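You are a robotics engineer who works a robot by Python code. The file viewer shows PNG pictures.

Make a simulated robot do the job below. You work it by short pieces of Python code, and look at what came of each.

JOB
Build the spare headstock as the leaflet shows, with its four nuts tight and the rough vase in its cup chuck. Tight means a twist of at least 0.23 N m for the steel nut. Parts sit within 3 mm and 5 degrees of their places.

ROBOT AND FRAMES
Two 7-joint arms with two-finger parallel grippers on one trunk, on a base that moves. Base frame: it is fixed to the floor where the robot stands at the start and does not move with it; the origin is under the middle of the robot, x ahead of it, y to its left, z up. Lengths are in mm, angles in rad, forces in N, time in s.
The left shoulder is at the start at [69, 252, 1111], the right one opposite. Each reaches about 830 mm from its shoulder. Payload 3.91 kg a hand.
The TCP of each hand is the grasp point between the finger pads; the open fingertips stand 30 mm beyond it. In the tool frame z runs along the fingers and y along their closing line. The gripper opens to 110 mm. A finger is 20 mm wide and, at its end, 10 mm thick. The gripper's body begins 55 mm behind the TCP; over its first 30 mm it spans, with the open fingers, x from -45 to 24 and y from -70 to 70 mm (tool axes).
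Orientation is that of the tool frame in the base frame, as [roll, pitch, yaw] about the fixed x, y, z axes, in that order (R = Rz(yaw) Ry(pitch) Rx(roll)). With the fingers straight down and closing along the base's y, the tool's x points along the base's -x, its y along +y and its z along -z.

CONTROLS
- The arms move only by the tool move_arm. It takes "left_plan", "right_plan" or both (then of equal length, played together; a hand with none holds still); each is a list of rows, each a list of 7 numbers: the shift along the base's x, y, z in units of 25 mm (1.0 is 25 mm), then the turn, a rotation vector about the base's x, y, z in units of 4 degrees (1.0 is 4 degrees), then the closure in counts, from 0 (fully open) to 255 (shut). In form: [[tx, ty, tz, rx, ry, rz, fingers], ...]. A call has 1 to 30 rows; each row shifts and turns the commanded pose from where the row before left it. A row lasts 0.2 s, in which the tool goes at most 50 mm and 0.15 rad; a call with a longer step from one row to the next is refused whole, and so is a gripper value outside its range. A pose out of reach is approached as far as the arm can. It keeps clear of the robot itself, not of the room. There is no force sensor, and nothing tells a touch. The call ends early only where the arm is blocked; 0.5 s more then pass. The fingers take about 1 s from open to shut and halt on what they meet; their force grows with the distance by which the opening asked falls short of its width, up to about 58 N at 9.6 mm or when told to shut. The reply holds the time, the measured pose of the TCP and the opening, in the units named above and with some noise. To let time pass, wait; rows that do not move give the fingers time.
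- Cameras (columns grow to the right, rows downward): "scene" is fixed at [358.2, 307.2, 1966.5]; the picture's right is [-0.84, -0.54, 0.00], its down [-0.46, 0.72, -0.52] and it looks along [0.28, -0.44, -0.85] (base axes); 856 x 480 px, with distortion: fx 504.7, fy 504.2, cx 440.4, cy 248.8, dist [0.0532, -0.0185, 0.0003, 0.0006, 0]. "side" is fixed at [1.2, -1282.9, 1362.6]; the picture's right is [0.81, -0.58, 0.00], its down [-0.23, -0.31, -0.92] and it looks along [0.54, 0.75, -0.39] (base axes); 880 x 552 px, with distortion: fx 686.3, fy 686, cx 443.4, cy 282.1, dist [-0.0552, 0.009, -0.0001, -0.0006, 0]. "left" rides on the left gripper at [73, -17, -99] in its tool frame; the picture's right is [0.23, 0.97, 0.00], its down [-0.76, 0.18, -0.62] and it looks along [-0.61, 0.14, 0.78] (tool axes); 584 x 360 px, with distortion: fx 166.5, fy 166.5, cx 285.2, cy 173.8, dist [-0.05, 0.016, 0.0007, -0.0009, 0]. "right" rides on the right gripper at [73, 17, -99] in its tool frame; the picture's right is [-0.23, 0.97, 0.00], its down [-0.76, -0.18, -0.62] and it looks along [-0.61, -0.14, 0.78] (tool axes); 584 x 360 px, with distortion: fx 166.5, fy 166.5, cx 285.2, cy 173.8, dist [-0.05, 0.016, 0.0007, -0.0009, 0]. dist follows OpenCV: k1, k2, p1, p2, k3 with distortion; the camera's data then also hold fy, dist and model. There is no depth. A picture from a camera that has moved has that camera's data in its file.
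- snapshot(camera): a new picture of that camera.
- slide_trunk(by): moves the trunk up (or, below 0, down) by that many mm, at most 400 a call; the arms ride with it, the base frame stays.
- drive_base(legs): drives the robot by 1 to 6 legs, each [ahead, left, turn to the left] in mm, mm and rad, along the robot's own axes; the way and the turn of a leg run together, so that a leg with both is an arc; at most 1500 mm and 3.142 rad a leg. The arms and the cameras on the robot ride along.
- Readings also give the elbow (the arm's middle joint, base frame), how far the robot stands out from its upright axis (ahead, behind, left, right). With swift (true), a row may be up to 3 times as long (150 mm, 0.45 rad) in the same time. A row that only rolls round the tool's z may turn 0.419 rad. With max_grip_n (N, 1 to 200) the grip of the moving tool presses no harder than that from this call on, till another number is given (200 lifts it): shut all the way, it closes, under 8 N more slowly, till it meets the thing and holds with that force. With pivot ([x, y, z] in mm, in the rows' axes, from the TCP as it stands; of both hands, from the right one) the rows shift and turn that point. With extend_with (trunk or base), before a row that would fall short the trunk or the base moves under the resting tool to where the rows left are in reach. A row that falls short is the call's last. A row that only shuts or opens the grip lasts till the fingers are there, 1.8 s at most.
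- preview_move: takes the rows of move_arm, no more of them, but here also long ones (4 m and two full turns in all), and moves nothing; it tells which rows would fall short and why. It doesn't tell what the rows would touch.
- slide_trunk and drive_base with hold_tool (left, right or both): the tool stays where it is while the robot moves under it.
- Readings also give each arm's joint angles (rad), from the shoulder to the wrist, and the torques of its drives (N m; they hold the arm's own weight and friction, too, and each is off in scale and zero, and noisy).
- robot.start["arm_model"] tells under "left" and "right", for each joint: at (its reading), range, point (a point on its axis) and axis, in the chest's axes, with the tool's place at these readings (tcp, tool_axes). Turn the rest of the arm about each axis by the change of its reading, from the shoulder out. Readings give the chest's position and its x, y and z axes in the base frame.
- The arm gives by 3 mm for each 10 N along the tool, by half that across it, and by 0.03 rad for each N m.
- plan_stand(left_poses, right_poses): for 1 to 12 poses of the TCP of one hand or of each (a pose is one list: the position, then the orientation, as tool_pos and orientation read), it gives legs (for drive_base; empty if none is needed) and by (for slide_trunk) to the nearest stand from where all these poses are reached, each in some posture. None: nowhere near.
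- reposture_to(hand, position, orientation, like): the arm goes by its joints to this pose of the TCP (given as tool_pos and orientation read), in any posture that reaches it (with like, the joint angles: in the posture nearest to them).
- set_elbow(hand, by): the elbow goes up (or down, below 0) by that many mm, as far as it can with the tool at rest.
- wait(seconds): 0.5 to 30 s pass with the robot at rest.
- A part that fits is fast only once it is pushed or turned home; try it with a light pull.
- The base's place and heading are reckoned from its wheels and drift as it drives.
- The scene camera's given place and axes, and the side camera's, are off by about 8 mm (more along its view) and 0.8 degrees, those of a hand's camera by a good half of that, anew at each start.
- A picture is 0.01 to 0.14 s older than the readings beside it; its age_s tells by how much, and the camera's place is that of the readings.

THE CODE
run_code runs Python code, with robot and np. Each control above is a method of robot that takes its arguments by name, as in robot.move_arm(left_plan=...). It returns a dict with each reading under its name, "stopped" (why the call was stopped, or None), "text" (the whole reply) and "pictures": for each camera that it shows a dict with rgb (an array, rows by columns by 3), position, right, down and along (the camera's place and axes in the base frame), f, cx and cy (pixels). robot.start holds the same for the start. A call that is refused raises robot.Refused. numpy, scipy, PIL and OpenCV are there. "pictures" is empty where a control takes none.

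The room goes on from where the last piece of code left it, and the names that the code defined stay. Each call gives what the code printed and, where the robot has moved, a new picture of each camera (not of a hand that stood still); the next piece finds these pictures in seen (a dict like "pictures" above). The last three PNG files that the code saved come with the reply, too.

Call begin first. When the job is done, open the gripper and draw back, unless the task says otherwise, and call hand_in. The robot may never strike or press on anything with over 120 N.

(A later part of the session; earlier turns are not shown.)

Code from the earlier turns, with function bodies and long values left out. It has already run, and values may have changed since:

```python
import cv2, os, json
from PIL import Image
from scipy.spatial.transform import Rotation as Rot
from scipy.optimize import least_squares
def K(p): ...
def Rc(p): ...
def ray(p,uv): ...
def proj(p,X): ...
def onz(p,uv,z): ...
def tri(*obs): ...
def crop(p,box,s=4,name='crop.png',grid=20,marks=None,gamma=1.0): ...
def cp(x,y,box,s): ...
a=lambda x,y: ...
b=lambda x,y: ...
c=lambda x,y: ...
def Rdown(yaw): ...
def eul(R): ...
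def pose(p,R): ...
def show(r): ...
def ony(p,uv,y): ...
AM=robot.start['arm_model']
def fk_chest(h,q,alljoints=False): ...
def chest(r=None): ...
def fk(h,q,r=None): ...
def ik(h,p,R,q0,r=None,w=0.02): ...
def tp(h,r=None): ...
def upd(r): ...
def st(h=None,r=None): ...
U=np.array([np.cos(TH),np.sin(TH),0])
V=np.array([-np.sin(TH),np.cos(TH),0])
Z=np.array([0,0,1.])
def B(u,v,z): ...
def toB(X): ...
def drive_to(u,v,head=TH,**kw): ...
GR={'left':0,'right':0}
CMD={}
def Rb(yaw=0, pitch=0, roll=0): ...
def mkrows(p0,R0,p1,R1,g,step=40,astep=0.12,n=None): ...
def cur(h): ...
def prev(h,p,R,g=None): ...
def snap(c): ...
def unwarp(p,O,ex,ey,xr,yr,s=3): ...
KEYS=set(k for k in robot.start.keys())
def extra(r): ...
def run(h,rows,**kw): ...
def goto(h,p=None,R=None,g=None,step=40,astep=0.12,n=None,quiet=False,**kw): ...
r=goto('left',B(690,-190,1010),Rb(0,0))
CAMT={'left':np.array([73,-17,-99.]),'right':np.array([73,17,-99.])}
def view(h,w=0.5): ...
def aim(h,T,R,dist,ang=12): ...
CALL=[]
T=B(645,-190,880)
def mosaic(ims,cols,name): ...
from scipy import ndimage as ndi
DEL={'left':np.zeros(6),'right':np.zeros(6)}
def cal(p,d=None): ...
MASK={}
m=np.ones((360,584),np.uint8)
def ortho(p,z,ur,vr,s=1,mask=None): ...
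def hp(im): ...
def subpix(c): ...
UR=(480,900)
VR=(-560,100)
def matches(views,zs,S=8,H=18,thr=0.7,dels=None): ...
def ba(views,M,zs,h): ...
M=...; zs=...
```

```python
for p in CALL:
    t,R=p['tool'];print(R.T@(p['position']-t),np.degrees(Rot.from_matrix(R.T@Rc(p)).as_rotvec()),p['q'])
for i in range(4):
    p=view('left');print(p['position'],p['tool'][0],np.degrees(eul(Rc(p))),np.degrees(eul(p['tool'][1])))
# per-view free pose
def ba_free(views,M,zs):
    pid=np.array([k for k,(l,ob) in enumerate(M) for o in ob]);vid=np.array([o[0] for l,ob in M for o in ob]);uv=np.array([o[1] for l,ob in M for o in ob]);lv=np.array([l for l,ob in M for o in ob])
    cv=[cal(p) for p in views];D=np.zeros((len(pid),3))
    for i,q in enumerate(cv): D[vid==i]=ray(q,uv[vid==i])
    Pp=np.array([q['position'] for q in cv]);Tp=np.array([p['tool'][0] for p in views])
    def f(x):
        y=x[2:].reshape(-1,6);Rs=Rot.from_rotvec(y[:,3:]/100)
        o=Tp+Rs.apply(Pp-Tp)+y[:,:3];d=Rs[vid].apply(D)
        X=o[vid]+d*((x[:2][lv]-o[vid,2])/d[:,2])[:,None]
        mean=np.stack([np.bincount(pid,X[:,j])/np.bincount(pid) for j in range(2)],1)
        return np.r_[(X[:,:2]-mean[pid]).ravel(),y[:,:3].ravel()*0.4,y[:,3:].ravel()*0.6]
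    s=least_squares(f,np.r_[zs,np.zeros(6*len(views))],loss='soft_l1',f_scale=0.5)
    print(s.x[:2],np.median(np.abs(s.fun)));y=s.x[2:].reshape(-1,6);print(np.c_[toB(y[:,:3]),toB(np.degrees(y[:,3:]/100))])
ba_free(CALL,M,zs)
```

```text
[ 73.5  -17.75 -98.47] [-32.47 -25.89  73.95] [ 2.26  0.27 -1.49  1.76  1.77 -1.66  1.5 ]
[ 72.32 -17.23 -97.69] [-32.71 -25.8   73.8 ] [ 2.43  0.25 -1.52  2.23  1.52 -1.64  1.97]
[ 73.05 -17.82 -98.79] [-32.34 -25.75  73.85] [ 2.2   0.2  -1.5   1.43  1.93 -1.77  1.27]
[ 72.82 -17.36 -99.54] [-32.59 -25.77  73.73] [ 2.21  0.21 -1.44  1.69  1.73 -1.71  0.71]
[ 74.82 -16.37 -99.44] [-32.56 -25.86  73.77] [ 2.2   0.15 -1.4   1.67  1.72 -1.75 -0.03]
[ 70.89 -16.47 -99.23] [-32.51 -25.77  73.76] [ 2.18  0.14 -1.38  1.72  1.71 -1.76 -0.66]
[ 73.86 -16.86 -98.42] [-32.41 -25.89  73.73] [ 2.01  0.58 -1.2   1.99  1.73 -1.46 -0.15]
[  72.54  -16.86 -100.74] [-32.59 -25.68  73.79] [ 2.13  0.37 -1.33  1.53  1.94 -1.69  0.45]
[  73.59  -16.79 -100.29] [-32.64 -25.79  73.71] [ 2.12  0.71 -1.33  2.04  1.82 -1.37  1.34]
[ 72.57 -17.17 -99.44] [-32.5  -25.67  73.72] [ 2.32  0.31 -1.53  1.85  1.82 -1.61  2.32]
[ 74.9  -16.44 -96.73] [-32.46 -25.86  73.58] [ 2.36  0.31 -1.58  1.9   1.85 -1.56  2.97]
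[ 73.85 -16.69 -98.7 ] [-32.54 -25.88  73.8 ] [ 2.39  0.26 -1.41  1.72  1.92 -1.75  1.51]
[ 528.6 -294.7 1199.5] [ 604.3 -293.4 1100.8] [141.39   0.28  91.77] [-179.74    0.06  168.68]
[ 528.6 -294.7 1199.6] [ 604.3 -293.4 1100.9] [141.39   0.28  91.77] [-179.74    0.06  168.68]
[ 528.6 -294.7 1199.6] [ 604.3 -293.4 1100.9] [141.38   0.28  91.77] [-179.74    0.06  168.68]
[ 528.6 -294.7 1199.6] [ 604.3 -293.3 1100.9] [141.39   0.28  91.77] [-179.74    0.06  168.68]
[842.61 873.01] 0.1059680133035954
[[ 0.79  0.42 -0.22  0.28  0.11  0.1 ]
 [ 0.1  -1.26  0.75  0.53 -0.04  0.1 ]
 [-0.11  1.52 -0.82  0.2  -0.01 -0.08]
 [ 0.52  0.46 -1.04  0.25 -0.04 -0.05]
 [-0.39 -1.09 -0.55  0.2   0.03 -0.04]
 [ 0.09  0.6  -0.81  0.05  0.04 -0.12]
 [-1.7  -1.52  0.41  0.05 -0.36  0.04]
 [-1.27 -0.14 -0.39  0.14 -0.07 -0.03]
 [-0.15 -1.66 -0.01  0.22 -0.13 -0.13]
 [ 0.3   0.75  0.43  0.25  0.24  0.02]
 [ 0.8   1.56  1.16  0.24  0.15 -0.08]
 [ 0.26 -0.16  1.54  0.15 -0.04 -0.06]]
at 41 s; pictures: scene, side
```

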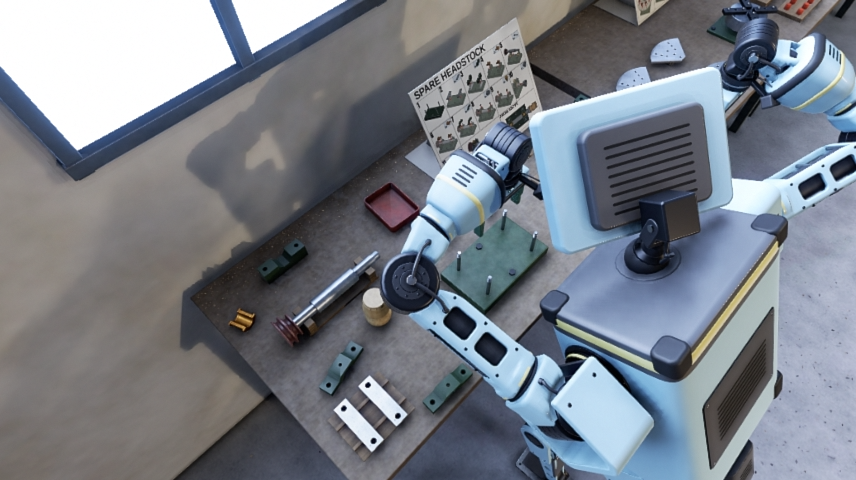

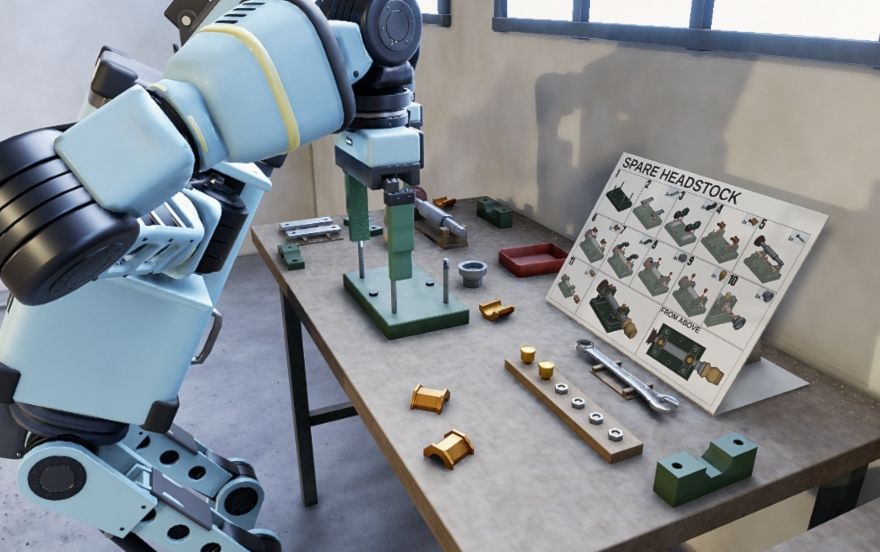

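```python
RM={'left':Rot.from_matrix([p['tool'][1].T@Rc(p) for p in CALL]).mean().as_matrix()}
print(RM['left'].T)
Sm=np.diag([1,-1,1.]);RM['right']=Sm@RM['left']@np.diag([-1,1,1.])
print(RM['right'].T)
WT=[1.0,1.0]
def toolest(p):
    h=p['hand'];t,R=p['tool'];Rcam=Rc(p)@RM[h].T
    R2=Rot.from_rotvec((1-WT[1])*Rot.from_matrix(Rcam@R.T).as_rotvec()).as_matrix()@R
    t2=p['position']-R2@CAMT[h]
    return WT[0]*t+(1-WT[0])*t2,R2
def cal(p,d=None):
    if p.get('hand','done')=='done': return p
    h=p['hand'];d=DEL[h] if d is None else d
    t,Rt=toolest(p);R=Rt@RM[h];q=dict(p);R2=R@Rot.from_rotvec(d[3:]).as_matrix()
    q['position']=t+Rt@CAMT[h]+R@d[:3];q['right'],q['down'],q['along']=R2.T;q['hand']='done';q['tool']=(t,Rt);return q
for w in [(1,1),(0.75,0.75),(0.5,0.5),(1,0.5),(0.75,1),(0,0)]:
    WT[:]=w;print(w);ba(CALL,M,zs,'left')
```

```text
[[ 0.23  0.97 -0.  ]
 [-0.76  0.18 -0.62]
 [-0.61  0.14  0.78]]
[[-0.23  0.97  0.  ]
 [-0.76 -0.18 -0.62]
 [-0.61 -0.14  0.78]]
(1, 1)
n 208 1128 med 0.671000286362997 x [ -1.38  -2.82  10.    -0.59   1.15  -0.85 841.79 871.6 ]
 per view [(123, [0.3, 0.7]), (78, [-0.8, 0.0]), (133, [0.2, -0.1]), (107, [-0.5, -0.2]), (86, [-0.3, -0.5]), (90, [0.8, 1.1]), (70, [1.2, -0.6]), (119, [-0.3, -0.5]), (99, [0.2, -0.0]), (73, [-0.2, -0.9]), (91, [-0.3, 0.5]), (59, [-0.3, 0.2])]
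(0.75, 0.75)
n 208 1128 med 0.556565910148805 x [ -1.18  -1.14   6.72  -0.62   1.19  -1.01 841.04 871.19]
 per view [(123, [0.2, 0.6]), (78, [-0.3, 0.1]), (133, [0.1, -0.2]), (107, [-0.5, -0.3]), (86, [-0.2, -0.2]), (90, [0.4, 0.8]), (70, [1.0, -0.3]), (119, [-0.2, -0.6]), (99, [0.2, 0.1]), (73, [0.0, -0.7]), (91, [-0.4, 0.3]), (59, [-0.2, 0.4])]
(0.5, 0.5)
n 208 1128 med 0.5274970618033147 x [ -0.96   0.84   2.92  -0.63   1.25  -1.2  840.28 870.86]
 per view [(123, [0.1, 0.5]), (78, [0.1, 0.1]), (133, [-0.0, -0.4]), (107, [-0.4, -0.3]), (86, [-0.0, 0.1]), (90, [-0.0, 0.4]), (70, [0.8, -0.1]), (119, [0.0, -0.6]), (99, [0.2, 0.3]), (73, [0.2, -0.4]), (91, [-0.5, -0.0]), (59, [-0.2, 0.5])]
(1, 0.5)
n 208 1128 med 0.6415394642336554 x [ -1.26  -1.93   8.52  -0.55   1.28  -1.1  841.63 871.51]
 per view [(123, [0.3, 0.6]), (78, [-0.6, 0.2]), (133, [0.0, -0.1]), (107, [-0.5, -0.3]), (86, [-0.4, -0.7]), (90, [0.8, 1.0]), (70, [1.0, -0.6]), (119, [-0.2, -0.4]), (99, [0.2, 0.1]), (73, [-0.3, -0.9]), (91, [-0.1, 0.5]), (59, [-0.2, 0.2])]
(0.75, 1)
n 208 1128 med 0.5994243905040086 x [ -1.23  -1.71   7.66  -0.64   1.12  -0.88 841.14 871.22]
 per view [(123, [0.2, 0.6]), (78, [-0.4, -0.0]), (133, [0.2, -0.2]), (107, [-0.5, -0.3]), (86, [-0.2, -0.2]), (90, [0.4, 0.8]), (70, [1.2, -0.4]), (119, [-0.2, -0.7]), (99, [0.1, 0.0]), (73, [0.1, -0.6]), (91, [-0.5, 0.3]), (59, [-0.3, 0.4])]
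(0, 0)
n 208 1128 med 0.755307183902481 x [ -0.96   4.11  -3.21  -0.57   1.53  -1.65 838.65 869.68]
 per view [(123, [0.0, 0.1]), (78, [1.3, 0.2]), (133, [-0.6, -0.6]), (107, [-0.4, -0.4]), (86, [0.4, 0.8]), (90, [-0.8, -0.0]), (70, [0.3, 0.3]), (119, [0.2, -0.6]), (99, [0.4, 0.5]), (73, [0.5, 0.0]), (91, [-0.7, -0.5]), (59, [-0.2, 0.8])]
at 41 s; pictures: none, as the robot has not moved
```

```python
WT[:]=[0.5,0.5];DEL['left']=np.array([-0.96,0.84,2.92,-0.0063,0.0125,-0.012]);zs=[840.3,870.9]
M=matches(CALL,zs,S=5)
def ba_full(views,M,zs,h,sp=0.45,sr=0.002,prior=3.0,extra_f=None):
    pid=np.array([k for k,(l,ob) in enumerate(M) for o in ob]);vid=np.array([o[0] for l,ob in M for o in ob]);uv=np.array([o[1] for l,ob in M for o in ob]);lv=np.array([l for l,ob in M for o in ob])
    D=np.zeros((len(pid),3))
    for i,p in enumerate(views):
        if (vid==i).any(): D[vid==i]=ray(p,uv[vid==i])@Rc(p)
    TE=[toolest(p) for p in views];T0=np.array([t[0] for t in TE]);R0=Rot.from_matrix([t[1] for t in TE])
    def poses(x):
        y=x[8:].reshape(-1,6);Rt=Rot.from_rotvec(y[:,3:]/100)*R0;t=T0+y[:,:3]
        o=np.zeros_like(t);Rs=[]
        for i,p in enumerate(views):
            hh=p['hand'];d=np.r_[x[:3],x[3:6]/100] if hh==h else DEL[hh];Ri=Rt[i].as_matrix()
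            o[i]=t[i]+Ri@(CAMT[hh]+RM[hh]@d[:3]);Rs.append(Ri@RM[hh]@Rot.from_rotvec(d[3:]).as_matrix())
        return t,Rt,o,np.array(Rs),y
    def f(x):
        t,Rt,o,Rs,y=poses(x);d=np.einsum('nij,nj->ni',Rs[vid],D)
        X=o[vid]+d*((x[6:8][lv]-o[vid,2])/d[:,2])[:,None]
        mean=np.stack([np.bincount(pid,X[:,j])/np.bincount(pid) for j in range(2)],1)
        e=(X[:,:2]-mean[pid])*(260/np.linalg.norm(X-o[vid],axis=1))[:,None]/0.35
        e=np.sign(e)*np.sqrt(2*(np.sqrt(1+e*e)-1))
        return np.r_[e.ravel(),y[:,:3].ravel()/sp,y[:,3:].ravel()/100/sr,x[:3]/prior,x[3:6]/0.8,extra_f(np.r_[x[:3],x[3:6]/100]) if extra_f else []]
    s=least_squares(f,np.r_[DEL[h][:3],DEL[h][3:]*100,zs,np.zeros(6*len(views))])
    C=np.linalg.inv(s.jac.T@s.jac);print('x',s.x[:8],'sd',np.sqrt(np.diag(C))[:8]);print('cam in tool',CAMT[h]+RM[h]@s.x[:3])
    DEL[h]=np.r_[s.x[:3],s.x[3:6]/100]
    return s.x[6:8],poses(s.x)
zs,(t,Rt,o,Rs,y)=ba_full(CALL,M,zs,'left')
cm=[]
for yaw,pitch,roll,dist in [(0,0,0,250),(0,25,0,270),(0,-15,0,250),(-45,0,0,250),(-90,0,0,250),(-130,0,0,250),(-90,25,0,270),(-45,0,-20,280),(0,0,-25,280),(45,0,0,250),(80,0,0,250),(0,0,0,330)]:
    R=Rb(yaw,pitch,roll);p=aim('left',T,R,dist)
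    low=min((p+R@np.array([sx*10,sy*70,30]))[2] for sx in(-1,1) for sy in(-1,1))
    if low<975: p[2]+=975-low
    cm.append((p,R))
E={'tool':[],'cam':[],'cmd':[]}
for i,p in enumerate(CALL):
    Ri=Rt[i].as_matrix();rv=lambda R:np.degrees(Rot.from_matrix(R@Ri.T).as_rotvec())
    E['tool'].append(np.r_[p['tool'][0]-t[i],rv(p['tool'][1])]);E['cam'].append(np.r_[p['position']-Ri@CAMT['left']-t[i],rv(Rc(p)@RM['left'].T)]);E['cmd'].append(np.r_[cm[i][0]-t[i],rv(cm[i][1])])
for k,e in E.items(): print(k,np.mean(e,0),np.std(e,0))
print(np.array(E['cmd']))
crop(CALL[0],(130,100,430,240),5,'a.png',grid=10,marks=[proj(cal(CALL[0]),cal(CALL[0])['tool'][0]+cal(CALL[0])['tool'][1]@np.array([sx*10,sy*yy,zz])) for sx in(-1,1) for sy in(-1,1) for yy,zz in((55.15,30),(65.15,30),(55.15,0),(55.15,-30))])
```

```text
x [ -1.05   0.63   3.66  -0.6    0.9   -0.45 840.93 870.89] sd [0.26 0.8  1.38 0.08 0.17 0.18 0.7  0.62]
cam in tool [ 70.06 -17.39 -96.53]
tool [ 0.05  0.08  0.03 -0.05  0.01  0.01] [0.37 0.54 0.51 0.05 0.09 0.07]
cam [-0.07 -0.01 -0.03 -0.04  0.01  0.01] [0.56 0.55 0.66 0.05 0.05 0.06]
cmd [-0.43  0.21  1.96  0.12  0.07  0.28] [0.6  0.42 0.35 0.12 0.17 0.12]
[[-0.95 -0.22  2.08  0.15  0.2   0.26]
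 [-1.16  0.71  1.7   0.32  0.14  0.31]
 [ 0.82 -0.38  2.52  0.14  0.28  0.18]
 [-0.85 -0.14  1.6   0.08 -0.1   0.31]
 [-0.55  0.5   1.77 -0.06 -0.25  0.12]
 [-0.79 -0.09  2.26  0.   -0.13  0.03]
 [-0.56  0.62  1.59  0.18  0.13  0.34]
 [-0.85  0.13  1.38  0.05 -0.12  0.3 ]
 [-0.8   0.74  1.85  0.26  0.04  0.24]
 [ 0.37  0.73  2.09  0.08  0.19  0.41]
 [-0.12  0.18  2.26 -0.06  0.33  0.44]
 [ 0.28 -0.32  2.45  0.27  0.07  0.41]]
at 41 s; pictures: a.png
```

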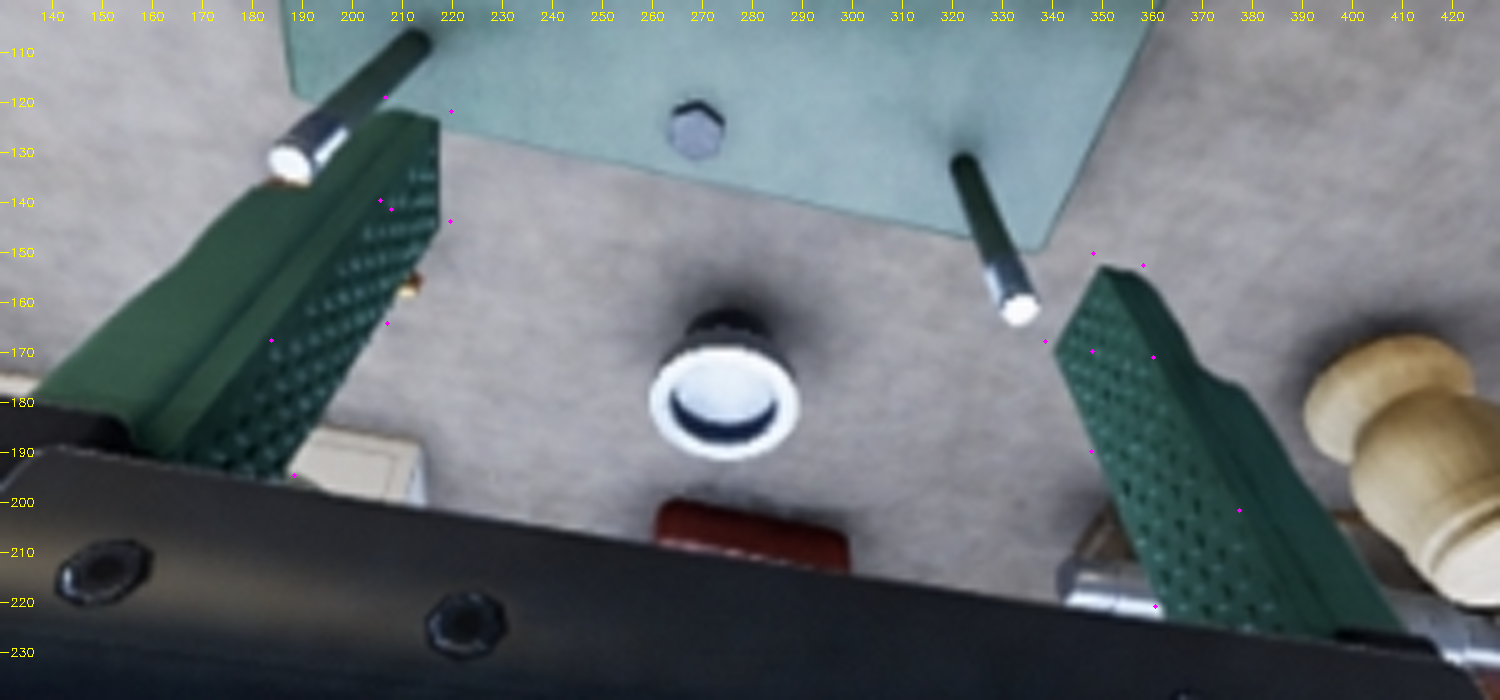

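```python
FV={'left':[],'right':[]}
def grip(h,g,**kw):
    GR[h]=g;r=run(h,[[0,0,0,0,0,0,float(g)]],**kw);print(h,'gap',r[h+'_finger_gap']);return r
goto('left',B(560,-330,1000),Rb(0))
for g in (0,100,190,255):
    grip('left',g);FV['left'].append(view('left'))
grip('left',0)
def tpts(p,pts):
    q=cal(p);t,R=q['tool'];return proj(q,t+np.array(pts,float)@R.T)
mosaic([crop(p,(200,110,370,190),8,None,grid=10,marks=tpts(p,[[sx*10,sy*p['gap']/2,30] for sx in(-1,1) for sy in(-1,1)]),gamma=0.7) for p in FV['left'][1:]],1,'a.png')
print([p['gap'] for p in FV['left']]);print([tpts(p,[[sx*10,sy*p['gap']/2,30] for sx in(-1,1) for sy in(-1,1)]) for p in FV['left']])
```

```text
left at [ 559.2  -329.25  997.7 ] err [-0.8   0.75 -2.3 ] rot err deg [-0.09 -0.06 -0.32] gap 110.3
left gap 110.3
left gap 67.0
left gap 28.4
left gap 0.0
left gap 110.2
[110.3, 67.0, 28.4, 0.0]
[array([[219.68, 143.81],
       [338.57, 167.78],
       [219.72, 121.83],
       [348.17, 150.2 ]]), array([[244.97, 148.83],
       [317.34, 163.43],
       [247.26, 127.72],
       [325.47, 145.01]]), array([[266.79, 153.19],
       [297.5 , 159.38],
       [270.95, 132.86],
       [304.13, 140.21]]), array([[282.36, 156.32],
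       [282.36, 156.32],
       [287.8 , 136.57],
       [287.8 , 136.57]])]
at 48 s; pictures: scene, left, side, a.png
```

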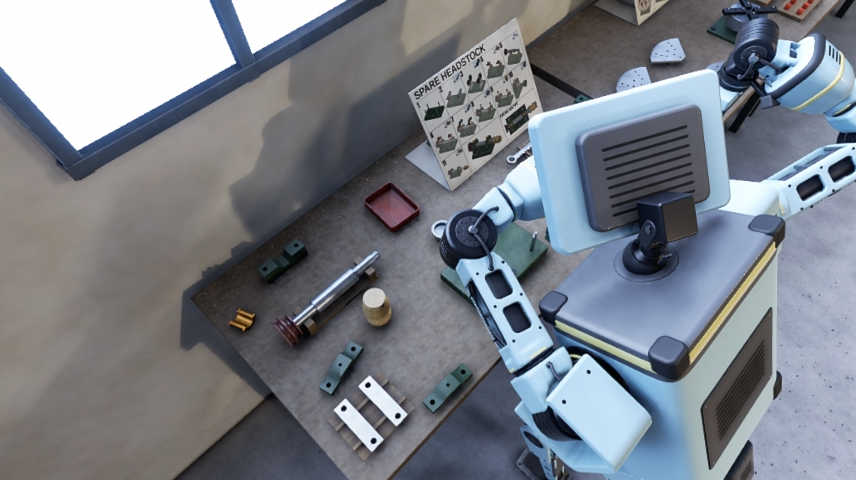

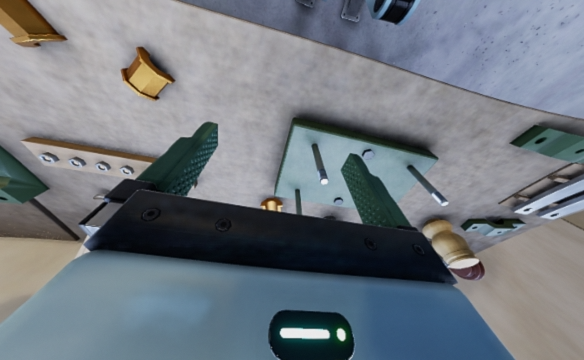

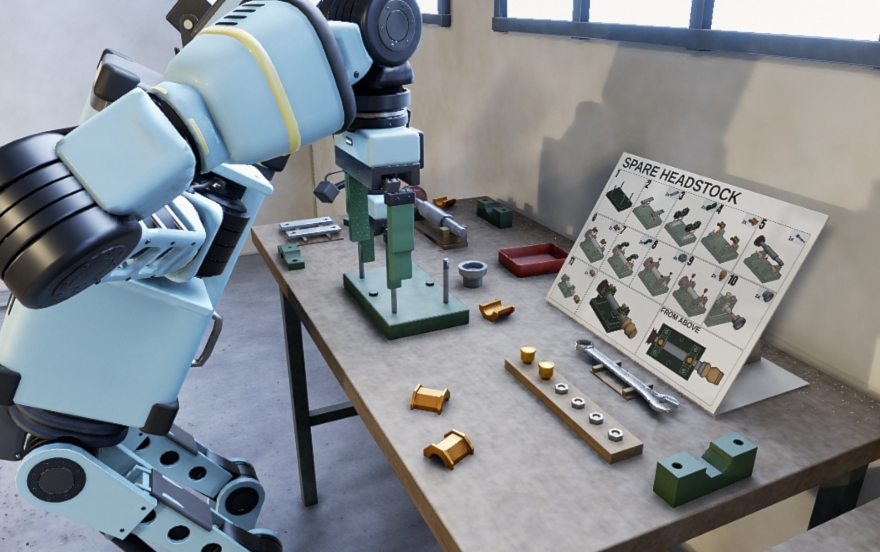

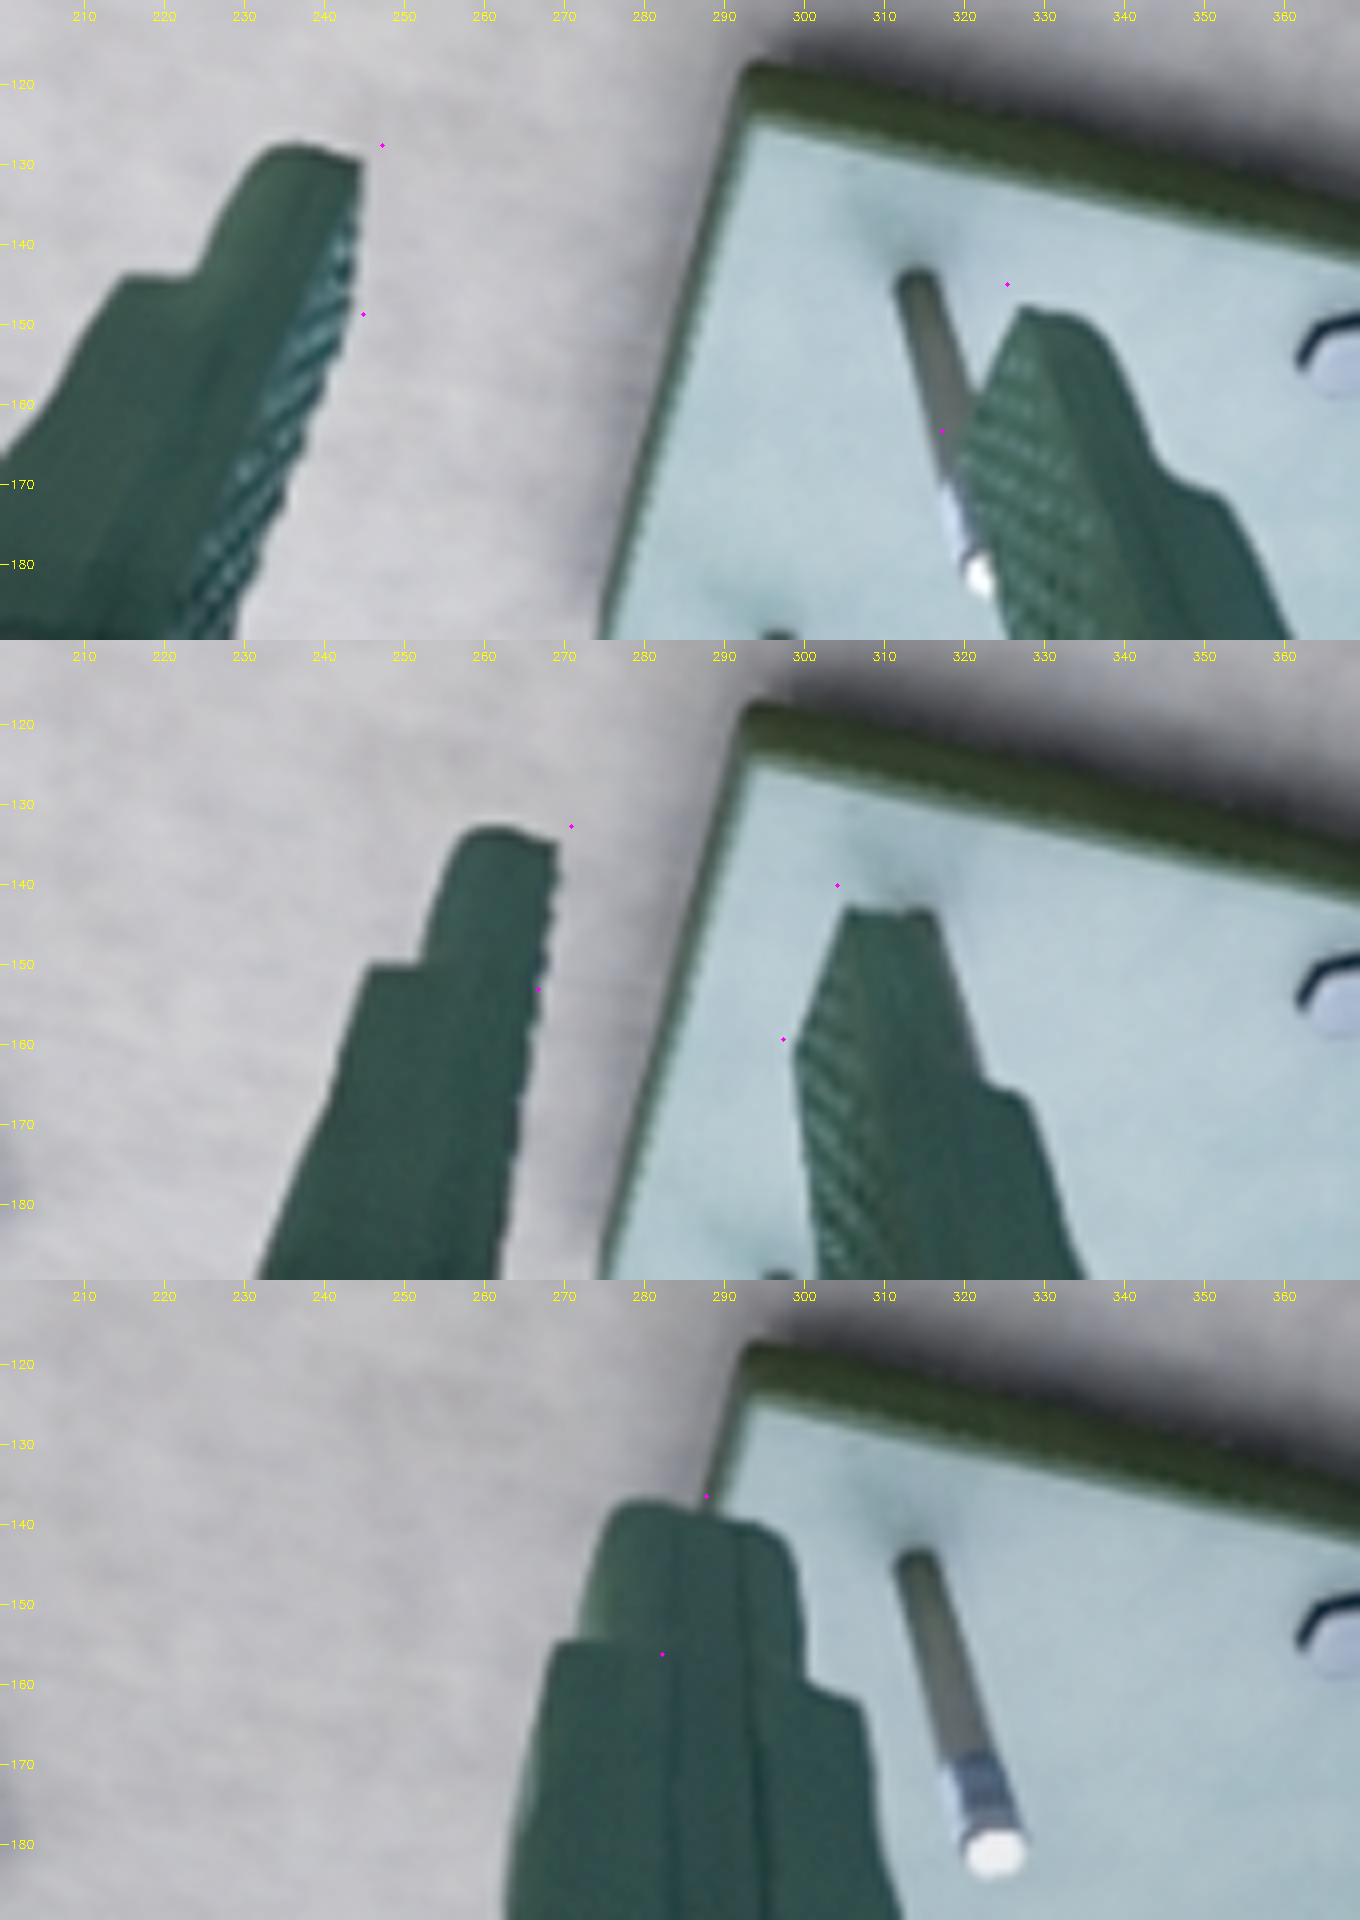

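```python
FOBS={'left':[(67,1,-1,(244.7,129.5)),(67,1,1,(327.4,147.6)),(67,-1,-1,(242.5,150.5)),(67,-1,1,(319.2,165.5)),(28.4,1,-1,(269.0,134.7)),(28.4,1,1,(305.3,142.6)),(28.4,-1,1,(298.7,161)),
(110.3,1,-1,(217.2,123.5)),(110.3,1,1,(350.3,152.8)),(110.3,-1,-1,(217.3,145)),(110.3,-1,1,(340.7,169.5))]}
def toolcam(h,d=None):
    d=DEL[h] if d is None else d
    q=dict(robot.start['pictures'][h]);q['position']=CAMT[h]+RM[h]@d[:3];q['right'],q['down'],q['along']=(RM[h]@Rot.from_rotvec(d[3:]).as_matrix()).T;return q
def fres(h):
    def f(d):
        q=toolcam(h,d);X=[[sx*9.7,sy*(g/2+1.3),29.5] for g,sx,sy,uv in FOBS[h]]
        return (proj(q,X)-np.array([o[3] for o in FOBS[h]])).ravel()/1.2
    return f
print(fres('left')(DEL['left'])*1.2)
zs,_=ba_full(CALL,M,zs,'left',extra_f=fres('left'))
print(fres('left')(DEL['left'])*1.2)
goto('left',B(560,-200,1100),Rb(0));goto('left',B(560,120,1100),Rb(0))
def iks(h,p,R,n=30,r=None):
    lo,hi=np.array(AM[h]['range']).T;out=[];rng=np.random.default_rng(0)
    for i in range(n):
        q,e=ik(h,p,R,rng.uniform(lo,hi),r)
        if e<1:
            c,A=chest(r);el=c+A@fk_chest(h,q,True)[2][3]
            out.append((round(float(np.min(np.minimum(q-lo,hi-q)[:6])),2),q,toB(el)))
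    return sorted(out,key=lambda t:-t[0])
for s in iks('right',B(645,-230,1020),Rb(0))[:14]: print(s)
prev('right',B(645,-230,1050),Rb(0))
```

```text
[ 0.79 -1.53 -0.55 -1.68  0.89 -1.97 -0.35 -1.75  0.27 -1.58  0.25 -1.47  0.29 -1.3   0.64 -1.42 -0.79 -1.72  0.65 -1.51 -0.62 -1.39]
x [ -1.1   -0.7    5.63  -0.61   0.93  -0.48 840.56 870.33] sd [0.24 0.34 0.65 0.08 0.16 0.17 0.67 0.57]
cam in tool [ 69.87 -17.39 -94.16]
[ 0.22 -0.55  0.06 -0.49  0.34 -0.78  0.09 -0.42  0.07 -0.53  0.58 -0.33  0.49  0.   -0.37 -0.52  0.1  -0.47 -0.28 -0.38  0.07 -0.03]
left at [ 559.63 -199.38 1098.2 ] err [-0.37  0.62 -1.8 ] rot err deg [-0.32 -0.11 -0.44] gap 110.2
left at [ 561.14  120.89 1096.5 ] err [ 1.14  0.89 -3.5 ] rot err deg [-0.32 -0.11 -0.44] gap 110.2
(0.47, array([ 2.41,  0.39, -1.62,  1.91, -1.26,  1.54, -1.63]), array([ 597.84, -535.01, 1209.95]))
(0.41, array([ 2.56,  0.37, -1.79,  1.91, -1.16,  1.4 , -1.69]), array([ 582.67, -529.47, 1251.07]))
(0.14, array([ 2.08,  0.35, -1.26,  1.91, -1.46,  1.87, -1.56]), array([ 617.59, -523.27, 1117.8 ]))
(0.05, array([ 2.  ,  0.32, -1.17,  1.91, -1.52,  1.95, -1.55]), array([ 619.55, -514.71, 1093.58]))
(0.01, array([ 1.96,  0.31, -1.12,  1.91,  1.6 , -2.  ,  1.59]), array([ 619.97, -509.81, 1082.18]))
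(0.01, array([ 1.96,  0.31, -1.12,  1.91,  1.6 , -2.  ,  1.59]), array([ 619.97, -509.81, 1082.18]))
(0.01, array([ 1.96,  0.31, -1.12,  1.91,  1.6 , -2.  ,  1.59]), array([ 619.97, -509.81, 1082.18]))
(0.01, array([ 1.96,  0.31, -1.12,  1.91,  1.6 , -2.  ,  1.59]), array([ 619.97, -509.81, 1082.18]))
(0.01, array([ 1.96,  0.31, -1.12,  1.91, -1.54,  2.  , -1.55]), array([ 619.97, -509.83, 1082.23]))
right hand would fall short: row 5 (row 5: joint 2 at its end (1 is at the shoulder); short by 67.0 mm and 0.0 rad; another posture of the arm reaches the last pose; with extend_with the robot looks for a place from which the rows are in reach)
at 52 s; pictures: scene, left, side
```

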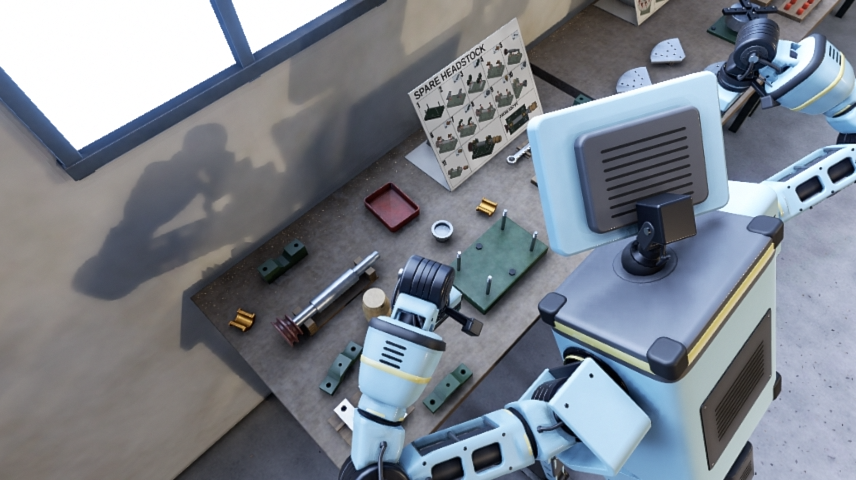

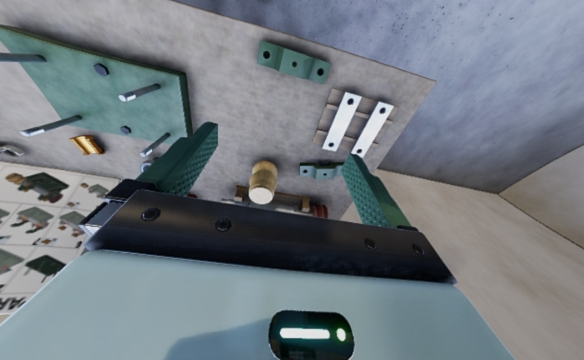

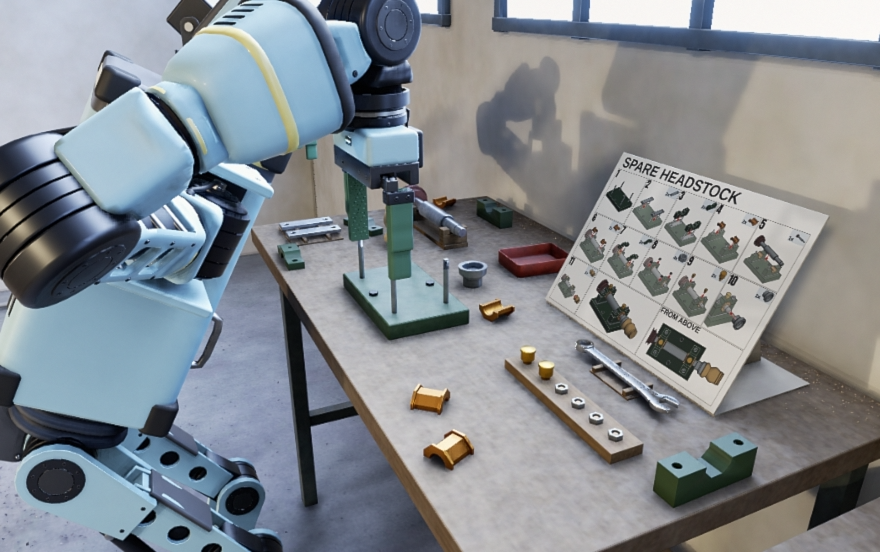

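```python
def repost(h,p,R,like=None):
    kw={} if like is None else {'like':[float(v) for v in like]}
    r=upd(robot.reposture_to(hand=h,position=[float(v) for v in p],orientation=[float(v) for v in eul(R)],**kw))
    print(extra(r));CMD[h]=(np.array(p,float),R);st(h);print('err',toB(tp(h)[0]-p));return r
p=B(580,-480,1160);q,e=ik('right',p,Rb(0),np.array([2.5,0.7,-1.5,1.9,-1.26,1.54,-1.63]));print(q,e)
r=repost('right',p,Rb(0),q)
```

```text
[ 2.64  1.09 -1.4   2.08 -0.98  2.   -2.  ] 0.00013306544621727152
[]
right pos [478.3, -581.4, 1160.6] ori [3.141, -0.002, 2.951] gap 110.1 
   q [2.574, 1.096, -1.337, 2.093, -0.984, 2.012, -1.981] tau [10.62, -4.62, 5.14, -1.84, -0.17, 0.14, -0.04] elb [305.2, -791.6, 1204.1]
   t 54.6 base [183.9, -222.0, -0.186] chest [237.6, -234.2, 1121.6] [0.8606, -0.1647, -0.4819] [-375.0, 139.0]
err [0.45 0.55 0.6 ]
at 55 s; pictures: scene, right, side
```

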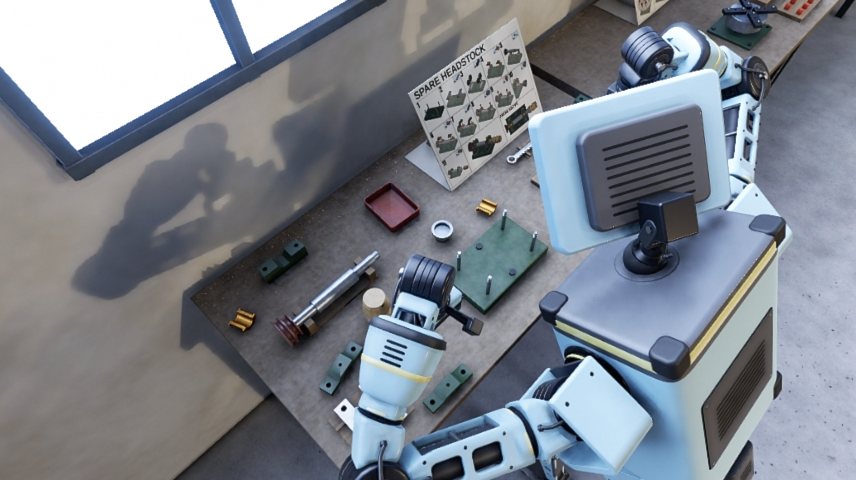

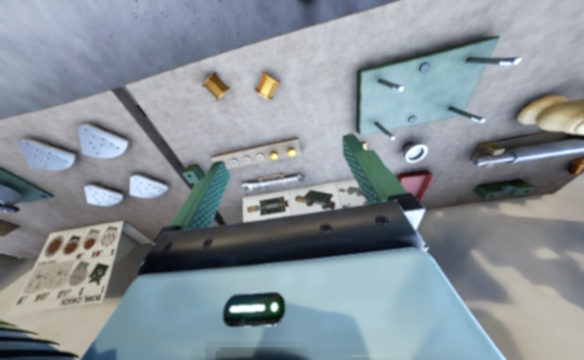

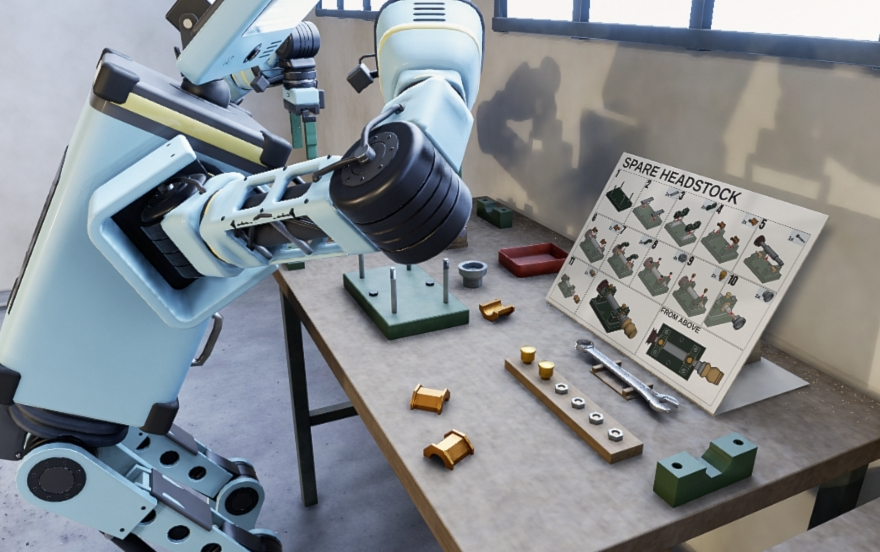

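```python
def okay(h,p,R):
    p0,R0=cur(h);pv=robot.preview_move(**{h+'_plan':mkrows(p0,R0,np.array(p,float),R,GR[h],60,0.2)})
    if 'every row' not in pv['text']: print('not reachable:',pv['text']);return False
    return True
goto('right',B(640,-300,1060),Rb(0))
CALR=[]
for yaw,pitch,roll,dist in [(0,0,0,250),(0,25,0,270),(0,-15,0,250),(-45,0,0,250),(-90,0,0,250),(-130,0,0,250),(-90,-20,0,250),(-45,0,20,280),(0,0,25,280),(45,0,0,250),(70,25,0,270),(0,0,0,330)]:
    R=Rb(yaw,pitch,roll);p=aim('right',T,R,dist)
    low=min((p+R@np.array([sx*10,sy*70,30]))[2] for sx in(-1,1) for sy in(-1,1))
    if low<975: p[2]+=975-low
    if not okay('right',p,R): continue
    goto('right',p,R);CALR.append(view('right'))
goto('right',B(600,-450,1030),Rb(0))
for g in (0,100,190):
    grip('right',g);FV['right'].append(view('right'))
grip('right',0)
ALLV=CALL+CALR
for S_ in (12,5):
    M2=matches(ALLV,zs,S=S_);zs2,_=ba_full(ALLV,M2,zs,'right')
mosaic([crop(p,(200,120,370,200),8,None,grid=10,marks=tpts(p,[[sx*9.7,sy*(p['gap']/2+1.3),29.5] for sx in(-1,1) for sy in(-1,1)]),gamma=0.7) for p in FV['right']],1,'a.png')
print([p['gap'] for p in FV['right']]);print([tpts(p,[[sx*9.7,sy*(p['gap']/2+1.3),29.5] for sx in(-1,1) for sy in(-1,1)]) for p in FV['right']])
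```

```text
right at [ 640.17 -301.39 1059.4 ] err [ 0.17 -1.39 -0.6 ] rot err deg [0.03 0.11 0.14] gap 110.1
right at [ 666.7  -208.32 1024.5 ] err [ 0.68 -1.32 -1.04] rot err deg [-0.09  0.11  0.08] gap 110.1
right at [ 589.04 -208.13 1038.6 ] err [-1.47 -1.13  1.84] rot err deg [ 0.13 -0.44  0.14] gap 110.1
right at [ 702.88 -207.9  1014.7 ] err [-0.09 -0.9  -0.44] rot err deg [0.36 0.24 0.15] gap 110.1
right at [ 648.19 -217.92 1024.8 ] err [ 0.35 -1.04 -0.74] rot err deg [-0.19 -0.06 -0.01] gap 110.1
right at [ 629.36 -211.19 1025.8 ] err [ 1.36 -0.17  0.26] rot err deg [-0.06  0.03 -0.1 ] gap 110.1
right at [ 618.92 -194.17 1025.9 ] err [0.46 1.   0.36] rot err deg [-0.15  0.17 -0.1 ] gap 110.1
right at [ 629.85 -258.77 1007.5 ] err [ 1.85  0.76 -2.07] rot err deg [0.05 0.03 0.08] gap 110.1
right at [ 601.22 -254.05 1038.1 ] err [-0.64 -0.   -0.42] rot err deg [-0.14 -0.26 -0.18] gap 110.1
right at [ 660.57 -278.98 1030.2 ] err [ 0.78  0.33 -1.57] rot err deg [0.13 0.11 0.14] gap 110.1
right at [ 671.31 -186.43 1024.2 ] err [-0.58  0.72 -1.34] rot err deg [-0.23  0.02  0.18] gap 110.1
right at [ 642.26 -247.7  1034.9 ] err [-0.07 -0.68 -1.86] rot err deg [-0.17 -0.25 -0.14] gap 110.1
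right at [ 649.6  -207.36 1102.6 ] err [ 0.21 -0.36 -1.19] rot err deg [-0.15  0.17 -0.26] gap 110.1
right at [ 598.4  -452.33 1029.3 ] err [-1.6  -2.33 -0.7 ] rot err deg [0.09 0.06 0.19] gap 110.1
right gap 110.1
right gap 67.4
right gap 28.5
right gap 109.9
x [  4.37  -5.68  -7.05  -0.19  -0.19  -0.02 840.62 870.36] sd [0.2  0.23 0.2  0.08 0.08 0.08 0.41 0.35]
cam in tool [  80.61   23.27 -100.97]
x [  4.43  -5.45  -7.06  -0.13  -0.2   -0.03 840.75 870.52] sd [0.2  0.22 0.2  0.07 0.08 0.07 0.4  0.34]
cam in tool [  80.43   23.28 -101.12]
[110.1, 67.4, 28.5]
[array([[229.33, 174.89],
       [342.81, 153.32],
       [220.57, 159.38],
       [342.32, 134.28]]), array([[249.05, 171.11],
       [319.68, 157.67],
       [241.54, 154.95],
       [317.33, 139.31]]), array([[267.78, 167.52],
       [299.2 , 161.55],
       [261.56, 150.76],
       [295.27, 143.8 ]])]
at 90 s; pictures: scene, right, side, a.png
```

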